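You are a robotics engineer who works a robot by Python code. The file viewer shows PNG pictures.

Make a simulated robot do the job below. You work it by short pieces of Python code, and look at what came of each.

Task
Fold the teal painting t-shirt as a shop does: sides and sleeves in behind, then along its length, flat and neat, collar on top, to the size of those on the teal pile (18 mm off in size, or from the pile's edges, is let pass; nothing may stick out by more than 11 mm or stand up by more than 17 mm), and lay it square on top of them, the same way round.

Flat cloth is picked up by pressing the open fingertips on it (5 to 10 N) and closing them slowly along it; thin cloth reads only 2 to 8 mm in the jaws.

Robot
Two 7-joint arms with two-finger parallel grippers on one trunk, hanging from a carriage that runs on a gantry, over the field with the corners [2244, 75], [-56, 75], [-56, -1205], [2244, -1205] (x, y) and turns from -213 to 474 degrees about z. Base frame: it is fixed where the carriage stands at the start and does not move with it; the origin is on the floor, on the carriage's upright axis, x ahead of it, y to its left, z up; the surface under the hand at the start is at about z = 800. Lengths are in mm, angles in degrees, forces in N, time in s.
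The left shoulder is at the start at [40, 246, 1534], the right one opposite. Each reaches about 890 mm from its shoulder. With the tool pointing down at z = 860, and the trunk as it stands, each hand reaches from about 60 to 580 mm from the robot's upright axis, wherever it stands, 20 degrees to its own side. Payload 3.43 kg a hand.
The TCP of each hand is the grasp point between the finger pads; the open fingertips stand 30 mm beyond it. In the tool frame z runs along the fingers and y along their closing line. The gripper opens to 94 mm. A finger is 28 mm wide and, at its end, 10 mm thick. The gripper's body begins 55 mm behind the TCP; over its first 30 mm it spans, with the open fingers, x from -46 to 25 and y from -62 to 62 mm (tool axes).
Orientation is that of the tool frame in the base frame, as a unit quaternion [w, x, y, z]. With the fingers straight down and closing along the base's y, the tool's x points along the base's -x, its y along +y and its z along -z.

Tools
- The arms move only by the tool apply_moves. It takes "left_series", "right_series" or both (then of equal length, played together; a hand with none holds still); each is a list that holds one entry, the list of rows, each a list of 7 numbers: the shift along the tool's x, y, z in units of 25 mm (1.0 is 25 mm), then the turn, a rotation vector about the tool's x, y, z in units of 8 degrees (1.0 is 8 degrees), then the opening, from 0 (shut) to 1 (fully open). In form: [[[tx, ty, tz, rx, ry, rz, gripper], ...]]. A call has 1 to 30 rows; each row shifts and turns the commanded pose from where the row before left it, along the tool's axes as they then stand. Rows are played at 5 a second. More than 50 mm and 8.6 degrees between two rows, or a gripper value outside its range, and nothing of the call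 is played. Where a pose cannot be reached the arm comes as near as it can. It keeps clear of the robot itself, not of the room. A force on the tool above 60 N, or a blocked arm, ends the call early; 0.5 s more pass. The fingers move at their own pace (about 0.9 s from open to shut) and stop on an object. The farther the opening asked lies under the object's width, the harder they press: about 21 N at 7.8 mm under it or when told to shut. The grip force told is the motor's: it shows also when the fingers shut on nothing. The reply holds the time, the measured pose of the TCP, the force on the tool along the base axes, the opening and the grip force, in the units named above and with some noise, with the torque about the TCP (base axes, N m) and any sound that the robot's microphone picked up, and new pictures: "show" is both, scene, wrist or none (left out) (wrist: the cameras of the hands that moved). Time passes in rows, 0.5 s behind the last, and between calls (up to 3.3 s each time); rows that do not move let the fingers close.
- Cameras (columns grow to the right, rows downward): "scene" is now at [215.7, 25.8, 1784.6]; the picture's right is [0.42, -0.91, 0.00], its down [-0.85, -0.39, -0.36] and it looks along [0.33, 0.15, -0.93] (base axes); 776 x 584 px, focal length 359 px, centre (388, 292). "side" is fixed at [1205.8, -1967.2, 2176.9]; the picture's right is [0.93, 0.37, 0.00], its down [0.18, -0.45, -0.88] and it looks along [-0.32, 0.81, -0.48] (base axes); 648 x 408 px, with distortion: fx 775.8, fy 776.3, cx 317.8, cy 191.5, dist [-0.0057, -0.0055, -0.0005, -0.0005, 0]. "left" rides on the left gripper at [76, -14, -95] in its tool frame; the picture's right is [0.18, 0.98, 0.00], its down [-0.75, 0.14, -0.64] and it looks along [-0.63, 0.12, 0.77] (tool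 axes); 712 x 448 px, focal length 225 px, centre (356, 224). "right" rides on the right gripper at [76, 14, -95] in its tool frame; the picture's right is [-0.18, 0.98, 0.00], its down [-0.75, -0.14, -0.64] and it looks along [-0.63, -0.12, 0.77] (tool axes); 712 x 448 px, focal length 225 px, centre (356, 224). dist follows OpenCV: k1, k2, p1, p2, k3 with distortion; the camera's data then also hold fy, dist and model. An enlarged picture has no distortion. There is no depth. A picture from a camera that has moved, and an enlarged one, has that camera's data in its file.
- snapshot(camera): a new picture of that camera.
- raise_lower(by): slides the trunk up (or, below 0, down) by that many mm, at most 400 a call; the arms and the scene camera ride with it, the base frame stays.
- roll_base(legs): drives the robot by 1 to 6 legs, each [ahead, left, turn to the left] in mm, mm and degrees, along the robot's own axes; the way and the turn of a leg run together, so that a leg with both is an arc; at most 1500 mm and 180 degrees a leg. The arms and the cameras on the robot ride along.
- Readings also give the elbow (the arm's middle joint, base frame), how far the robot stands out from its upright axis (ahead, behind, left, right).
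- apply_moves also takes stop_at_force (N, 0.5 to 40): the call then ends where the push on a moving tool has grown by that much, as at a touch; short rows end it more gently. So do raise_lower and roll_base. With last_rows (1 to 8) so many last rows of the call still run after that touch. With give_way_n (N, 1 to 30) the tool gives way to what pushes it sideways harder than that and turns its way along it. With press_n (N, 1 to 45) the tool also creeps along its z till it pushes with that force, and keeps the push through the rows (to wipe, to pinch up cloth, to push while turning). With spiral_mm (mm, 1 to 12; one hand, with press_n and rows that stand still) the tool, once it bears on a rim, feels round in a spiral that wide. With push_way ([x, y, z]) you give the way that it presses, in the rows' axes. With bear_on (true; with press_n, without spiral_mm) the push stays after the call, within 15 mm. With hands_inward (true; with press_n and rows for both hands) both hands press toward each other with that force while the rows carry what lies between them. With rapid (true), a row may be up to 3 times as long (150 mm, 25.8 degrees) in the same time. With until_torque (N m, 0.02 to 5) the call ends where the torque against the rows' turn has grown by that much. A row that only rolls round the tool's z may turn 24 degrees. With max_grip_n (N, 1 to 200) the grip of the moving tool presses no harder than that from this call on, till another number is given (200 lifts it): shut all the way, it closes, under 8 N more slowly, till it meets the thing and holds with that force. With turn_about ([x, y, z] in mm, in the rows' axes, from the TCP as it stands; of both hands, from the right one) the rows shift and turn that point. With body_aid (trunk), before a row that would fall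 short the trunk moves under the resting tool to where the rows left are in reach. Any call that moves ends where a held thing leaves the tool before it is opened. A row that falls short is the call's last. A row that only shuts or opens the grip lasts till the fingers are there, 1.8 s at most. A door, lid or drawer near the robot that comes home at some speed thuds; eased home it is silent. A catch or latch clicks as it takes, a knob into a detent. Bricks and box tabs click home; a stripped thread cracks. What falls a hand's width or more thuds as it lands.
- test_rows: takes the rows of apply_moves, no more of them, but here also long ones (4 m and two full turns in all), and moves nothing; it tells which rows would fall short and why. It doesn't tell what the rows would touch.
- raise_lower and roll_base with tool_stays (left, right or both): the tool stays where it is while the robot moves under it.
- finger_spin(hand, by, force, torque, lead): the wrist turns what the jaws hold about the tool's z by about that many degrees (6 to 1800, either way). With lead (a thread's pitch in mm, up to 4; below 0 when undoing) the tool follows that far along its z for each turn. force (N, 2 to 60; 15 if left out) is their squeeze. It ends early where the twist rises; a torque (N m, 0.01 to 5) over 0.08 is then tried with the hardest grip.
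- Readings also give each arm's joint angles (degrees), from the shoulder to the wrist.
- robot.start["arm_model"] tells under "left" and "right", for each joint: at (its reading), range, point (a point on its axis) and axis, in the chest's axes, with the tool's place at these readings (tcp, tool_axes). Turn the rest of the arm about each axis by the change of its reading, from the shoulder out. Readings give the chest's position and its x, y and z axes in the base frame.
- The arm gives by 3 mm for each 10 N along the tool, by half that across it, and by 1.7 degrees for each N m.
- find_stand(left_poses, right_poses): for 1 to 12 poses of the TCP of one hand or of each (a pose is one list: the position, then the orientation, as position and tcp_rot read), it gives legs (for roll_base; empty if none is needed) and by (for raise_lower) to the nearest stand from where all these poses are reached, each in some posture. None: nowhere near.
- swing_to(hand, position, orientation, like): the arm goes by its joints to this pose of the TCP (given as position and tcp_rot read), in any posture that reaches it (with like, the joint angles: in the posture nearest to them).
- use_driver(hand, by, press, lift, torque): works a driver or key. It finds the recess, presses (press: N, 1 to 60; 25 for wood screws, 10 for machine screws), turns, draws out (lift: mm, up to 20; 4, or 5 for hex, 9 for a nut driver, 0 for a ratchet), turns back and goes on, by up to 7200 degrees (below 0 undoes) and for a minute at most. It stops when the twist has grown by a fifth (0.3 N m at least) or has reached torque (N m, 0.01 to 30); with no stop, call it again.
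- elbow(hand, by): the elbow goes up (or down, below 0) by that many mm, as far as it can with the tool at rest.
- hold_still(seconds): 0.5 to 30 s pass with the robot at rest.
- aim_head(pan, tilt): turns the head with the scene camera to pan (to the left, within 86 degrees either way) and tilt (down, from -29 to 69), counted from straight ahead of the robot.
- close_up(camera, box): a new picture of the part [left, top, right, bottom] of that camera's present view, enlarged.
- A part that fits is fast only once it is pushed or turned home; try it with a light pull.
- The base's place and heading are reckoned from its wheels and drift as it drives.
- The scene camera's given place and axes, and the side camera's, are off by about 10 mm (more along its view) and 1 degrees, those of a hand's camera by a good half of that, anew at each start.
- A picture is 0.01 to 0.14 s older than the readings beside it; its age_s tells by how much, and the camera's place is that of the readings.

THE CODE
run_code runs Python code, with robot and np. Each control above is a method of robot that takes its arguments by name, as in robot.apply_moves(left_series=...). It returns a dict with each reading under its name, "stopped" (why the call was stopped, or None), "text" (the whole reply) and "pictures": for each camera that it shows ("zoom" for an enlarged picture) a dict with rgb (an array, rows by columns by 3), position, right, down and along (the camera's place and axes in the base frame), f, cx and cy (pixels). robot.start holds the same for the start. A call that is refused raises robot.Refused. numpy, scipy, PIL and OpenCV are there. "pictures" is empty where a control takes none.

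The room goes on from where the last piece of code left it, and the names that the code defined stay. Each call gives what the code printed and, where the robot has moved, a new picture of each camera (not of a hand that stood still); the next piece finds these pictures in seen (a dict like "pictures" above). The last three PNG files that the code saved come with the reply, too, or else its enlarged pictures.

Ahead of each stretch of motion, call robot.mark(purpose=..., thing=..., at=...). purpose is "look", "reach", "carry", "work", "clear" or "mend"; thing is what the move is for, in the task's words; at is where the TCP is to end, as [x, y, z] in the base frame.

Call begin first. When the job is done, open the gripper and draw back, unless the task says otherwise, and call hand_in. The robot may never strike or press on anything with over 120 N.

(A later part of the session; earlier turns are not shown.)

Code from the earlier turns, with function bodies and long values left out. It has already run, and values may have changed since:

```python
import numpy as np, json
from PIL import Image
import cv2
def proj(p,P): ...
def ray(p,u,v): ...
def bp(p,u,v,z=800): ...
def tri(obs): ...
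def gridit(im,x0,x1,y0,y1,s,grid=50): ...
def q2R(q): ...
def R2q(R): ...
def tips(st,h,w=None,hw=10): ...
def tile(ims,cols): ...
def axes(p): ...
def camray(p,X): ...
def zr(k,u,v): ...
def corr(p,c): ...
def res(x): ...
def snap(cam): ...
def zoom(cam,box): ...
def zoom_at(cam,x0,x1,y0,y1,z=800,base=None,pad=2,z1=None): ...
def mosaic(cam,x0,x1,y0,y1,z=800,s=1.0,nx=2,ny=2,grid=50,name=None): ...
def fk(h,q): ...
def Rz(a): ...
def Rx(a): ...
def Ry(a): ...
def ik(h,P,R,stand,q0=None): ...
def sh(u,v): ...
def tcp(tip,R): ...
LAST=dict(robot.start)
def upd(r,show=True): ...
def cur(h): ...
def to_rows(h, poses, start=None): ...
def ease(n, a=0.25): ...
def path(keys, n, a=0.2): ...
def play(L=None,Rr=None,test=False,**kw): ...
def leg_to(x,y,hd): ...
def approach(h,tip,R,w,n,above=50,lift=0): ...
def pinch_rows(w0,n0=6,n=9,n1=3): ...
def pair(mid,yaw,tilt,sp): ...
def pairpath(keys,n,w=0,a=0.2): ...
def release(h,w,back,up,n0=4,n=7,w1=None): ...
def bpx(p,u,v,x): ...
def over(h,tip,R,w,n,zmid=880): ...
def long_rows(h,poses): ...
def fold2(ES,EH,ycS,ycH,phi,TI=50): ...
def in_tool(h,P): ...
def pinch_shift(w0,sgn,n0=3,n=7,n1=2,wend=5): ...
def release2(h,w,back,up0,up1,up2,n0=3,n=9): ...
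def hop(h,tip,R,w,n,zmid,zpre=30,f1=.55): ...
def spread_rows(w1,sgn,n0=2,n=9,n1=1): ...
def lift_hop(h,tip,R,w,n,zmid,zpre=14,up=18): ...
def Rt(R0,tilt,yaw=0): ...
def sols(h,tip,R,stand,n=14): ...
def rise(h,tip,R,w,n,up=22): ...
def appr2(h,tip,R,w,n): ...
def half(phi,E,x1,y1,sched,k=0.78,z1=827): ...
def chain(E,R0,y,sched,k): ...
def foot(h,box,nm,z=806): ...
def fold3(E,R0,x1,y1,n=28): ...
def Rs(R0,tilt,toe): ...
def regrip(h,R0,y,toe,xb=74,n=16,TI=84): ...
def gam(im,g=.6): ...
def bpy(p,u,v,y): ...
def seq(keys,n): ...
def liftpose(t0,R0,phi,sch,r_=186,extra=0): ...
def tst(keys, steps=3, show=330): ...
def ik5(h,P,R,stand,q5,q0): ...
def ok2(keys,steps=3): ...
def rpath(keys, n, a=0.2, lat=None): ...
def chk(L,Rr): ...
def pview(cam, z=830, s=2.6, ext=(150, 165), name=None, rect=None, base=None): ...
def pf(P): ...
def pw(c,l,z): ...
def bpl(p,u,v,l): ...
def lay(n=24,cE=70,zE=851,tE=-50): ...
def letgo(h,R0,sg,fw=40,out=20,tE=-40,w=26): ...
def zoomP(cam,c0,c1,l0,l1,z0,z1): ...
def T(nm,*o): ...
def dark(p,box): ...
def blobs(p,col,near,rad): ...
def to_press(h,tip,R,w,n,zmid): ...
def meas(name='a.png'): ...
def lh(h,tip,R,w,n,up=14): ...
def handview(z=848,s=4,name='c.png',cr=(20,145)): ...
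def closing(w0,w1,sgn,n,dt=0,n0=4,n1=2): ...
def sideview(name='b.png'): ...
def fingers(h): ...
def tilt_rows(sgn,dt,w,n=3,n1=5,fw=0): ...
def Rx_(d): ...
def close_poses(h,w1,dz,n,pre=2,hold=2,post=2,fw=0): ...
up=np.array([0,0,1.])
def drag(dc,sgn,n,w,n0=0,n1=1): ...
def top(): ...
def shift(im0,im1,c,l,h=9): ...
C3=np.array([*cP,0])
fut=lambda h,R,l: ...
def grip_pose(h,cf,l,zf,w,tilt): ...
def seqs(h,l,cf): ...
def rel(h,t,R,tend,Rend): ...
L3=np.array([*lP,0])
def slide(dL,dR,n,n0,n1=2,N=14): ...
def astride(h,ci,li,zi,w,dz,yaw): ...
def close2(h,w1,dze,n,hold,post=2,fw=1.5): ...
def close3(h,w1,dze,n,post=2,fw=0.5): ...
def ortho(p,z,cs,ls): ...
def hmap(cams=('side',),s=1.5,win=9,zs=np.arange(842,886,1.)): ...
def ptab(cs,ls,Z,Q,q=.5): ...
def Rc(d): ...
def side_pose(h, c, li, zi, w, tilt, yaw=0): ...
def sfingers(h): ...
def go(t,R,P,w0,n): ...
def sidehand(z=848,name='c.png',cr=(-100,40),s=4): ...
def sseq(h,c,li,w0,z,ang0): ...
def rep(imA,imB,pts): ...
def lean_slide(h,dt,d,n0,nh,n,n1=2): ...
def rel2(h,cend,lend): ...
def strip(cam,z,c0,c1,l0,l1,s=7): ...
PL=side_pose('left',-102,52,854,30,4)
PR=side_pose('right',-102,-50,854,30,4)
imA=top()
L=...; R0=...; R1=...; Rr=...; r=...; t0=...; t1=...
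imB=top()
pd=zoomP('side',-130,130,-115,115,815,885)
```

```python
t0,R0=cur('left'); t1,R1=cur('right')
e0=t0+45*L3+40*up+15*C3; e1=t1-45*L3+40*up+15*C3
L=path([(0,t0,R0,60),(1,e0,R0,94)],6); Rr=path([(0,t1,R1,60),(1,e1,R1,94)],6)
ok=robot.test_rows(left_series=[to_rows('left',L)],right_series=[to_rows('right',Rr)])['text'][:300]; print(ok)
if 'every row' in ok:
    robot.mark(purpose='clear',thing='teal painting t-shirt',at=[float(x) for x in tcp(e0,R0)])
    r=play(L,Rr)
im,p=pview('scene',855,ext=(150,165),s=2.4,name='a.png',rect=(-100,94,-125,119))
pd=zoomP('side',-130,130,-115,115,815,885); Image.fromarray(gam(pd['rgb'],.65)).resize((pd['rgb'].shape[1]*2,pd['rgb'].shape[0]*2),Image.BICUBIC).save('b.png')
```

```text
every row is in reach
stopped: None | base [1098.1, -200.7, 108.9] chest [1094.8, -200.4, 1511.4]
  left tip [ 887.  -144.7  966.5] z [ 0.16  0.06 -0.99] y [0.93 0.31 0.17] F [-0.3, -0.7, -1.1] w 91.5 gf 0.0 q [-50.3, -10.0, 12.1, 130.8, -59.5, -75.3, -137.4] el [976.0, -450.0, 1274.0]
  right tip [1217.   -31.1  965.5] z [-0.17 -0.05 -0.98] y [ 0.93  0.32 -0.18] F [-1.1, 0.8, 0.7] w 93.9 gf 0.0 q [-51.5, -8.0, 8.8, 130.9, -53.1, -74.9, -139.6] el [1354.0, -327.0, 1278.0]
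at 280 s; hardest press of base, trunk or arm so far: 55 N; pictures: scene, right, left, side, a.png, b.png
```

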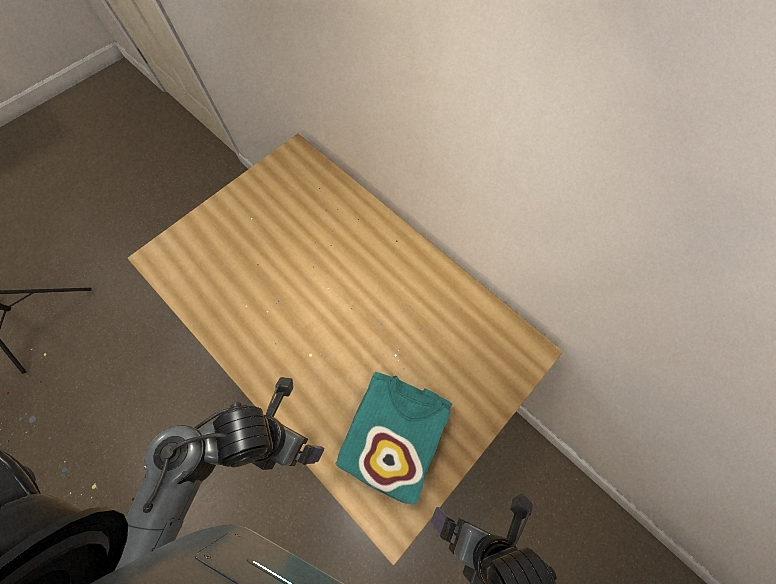

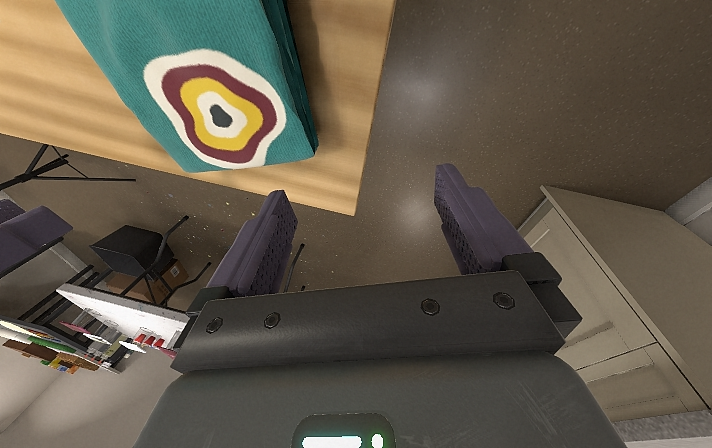

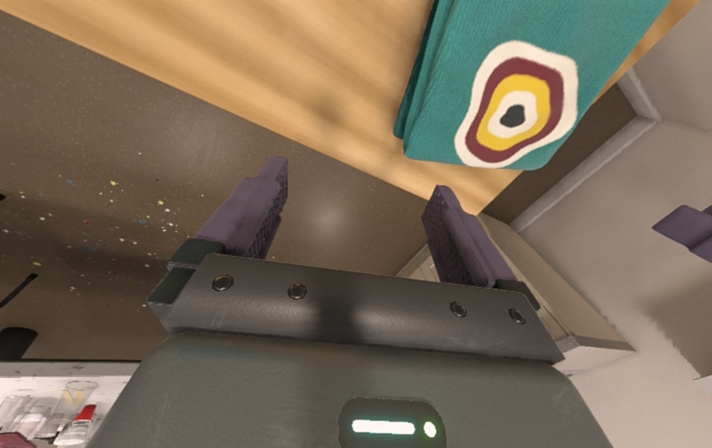

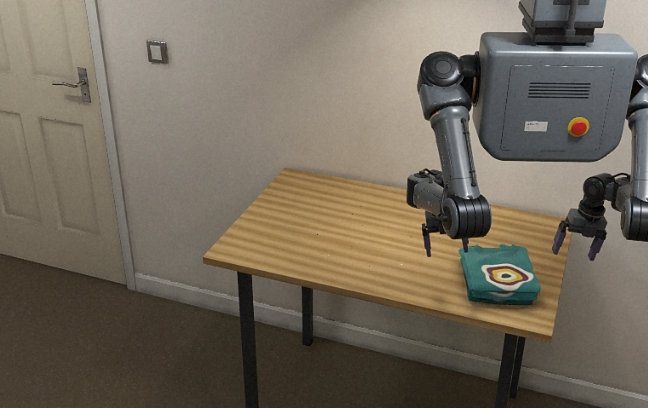

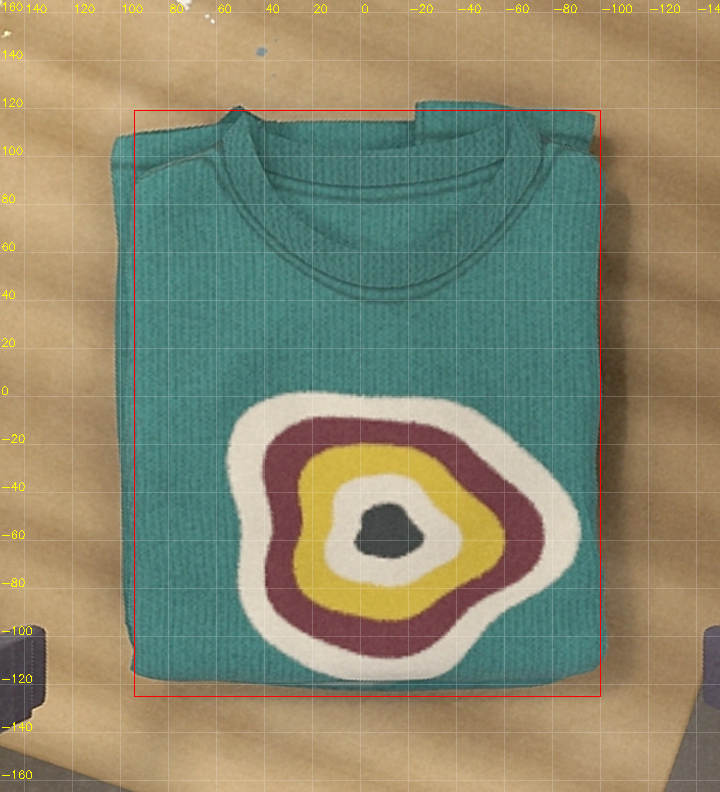

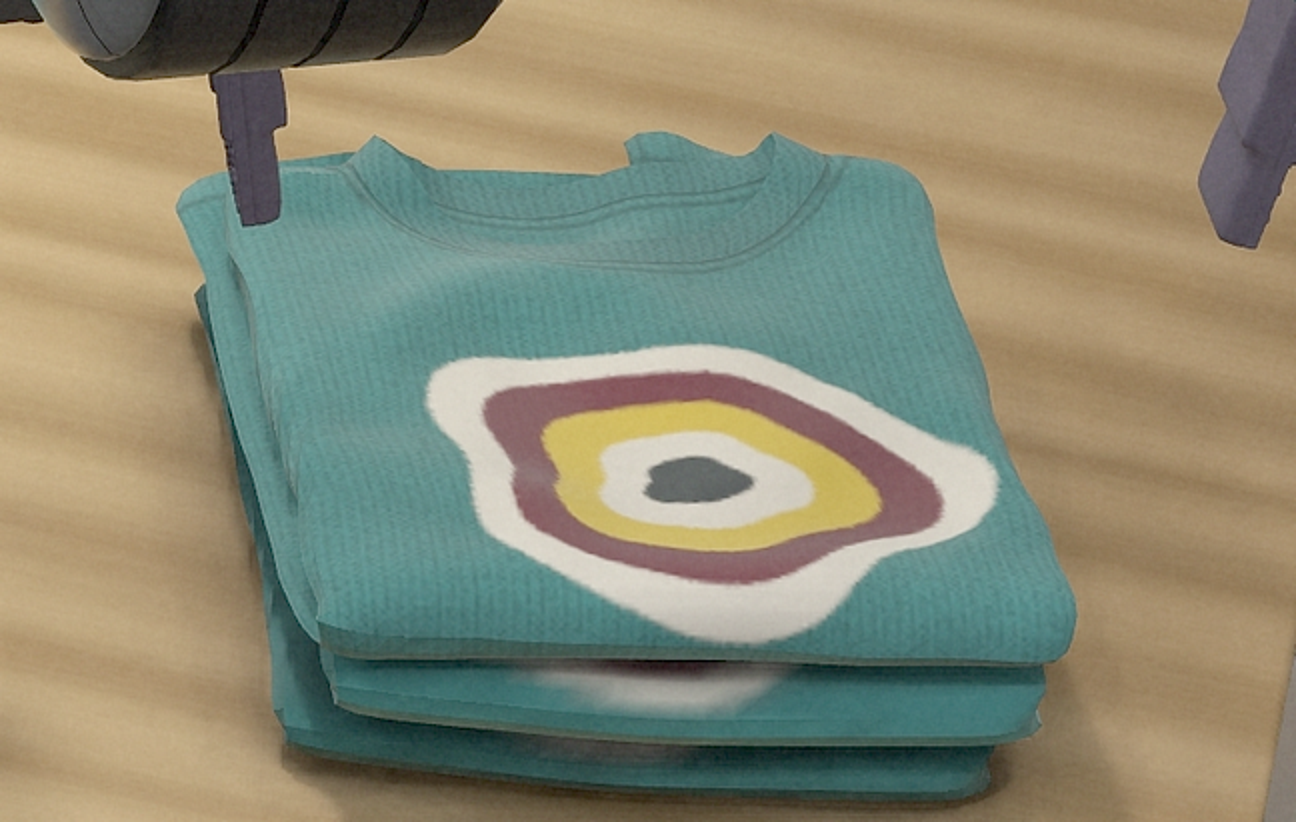

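Request:
hand_in()

```text
Handed in.
```

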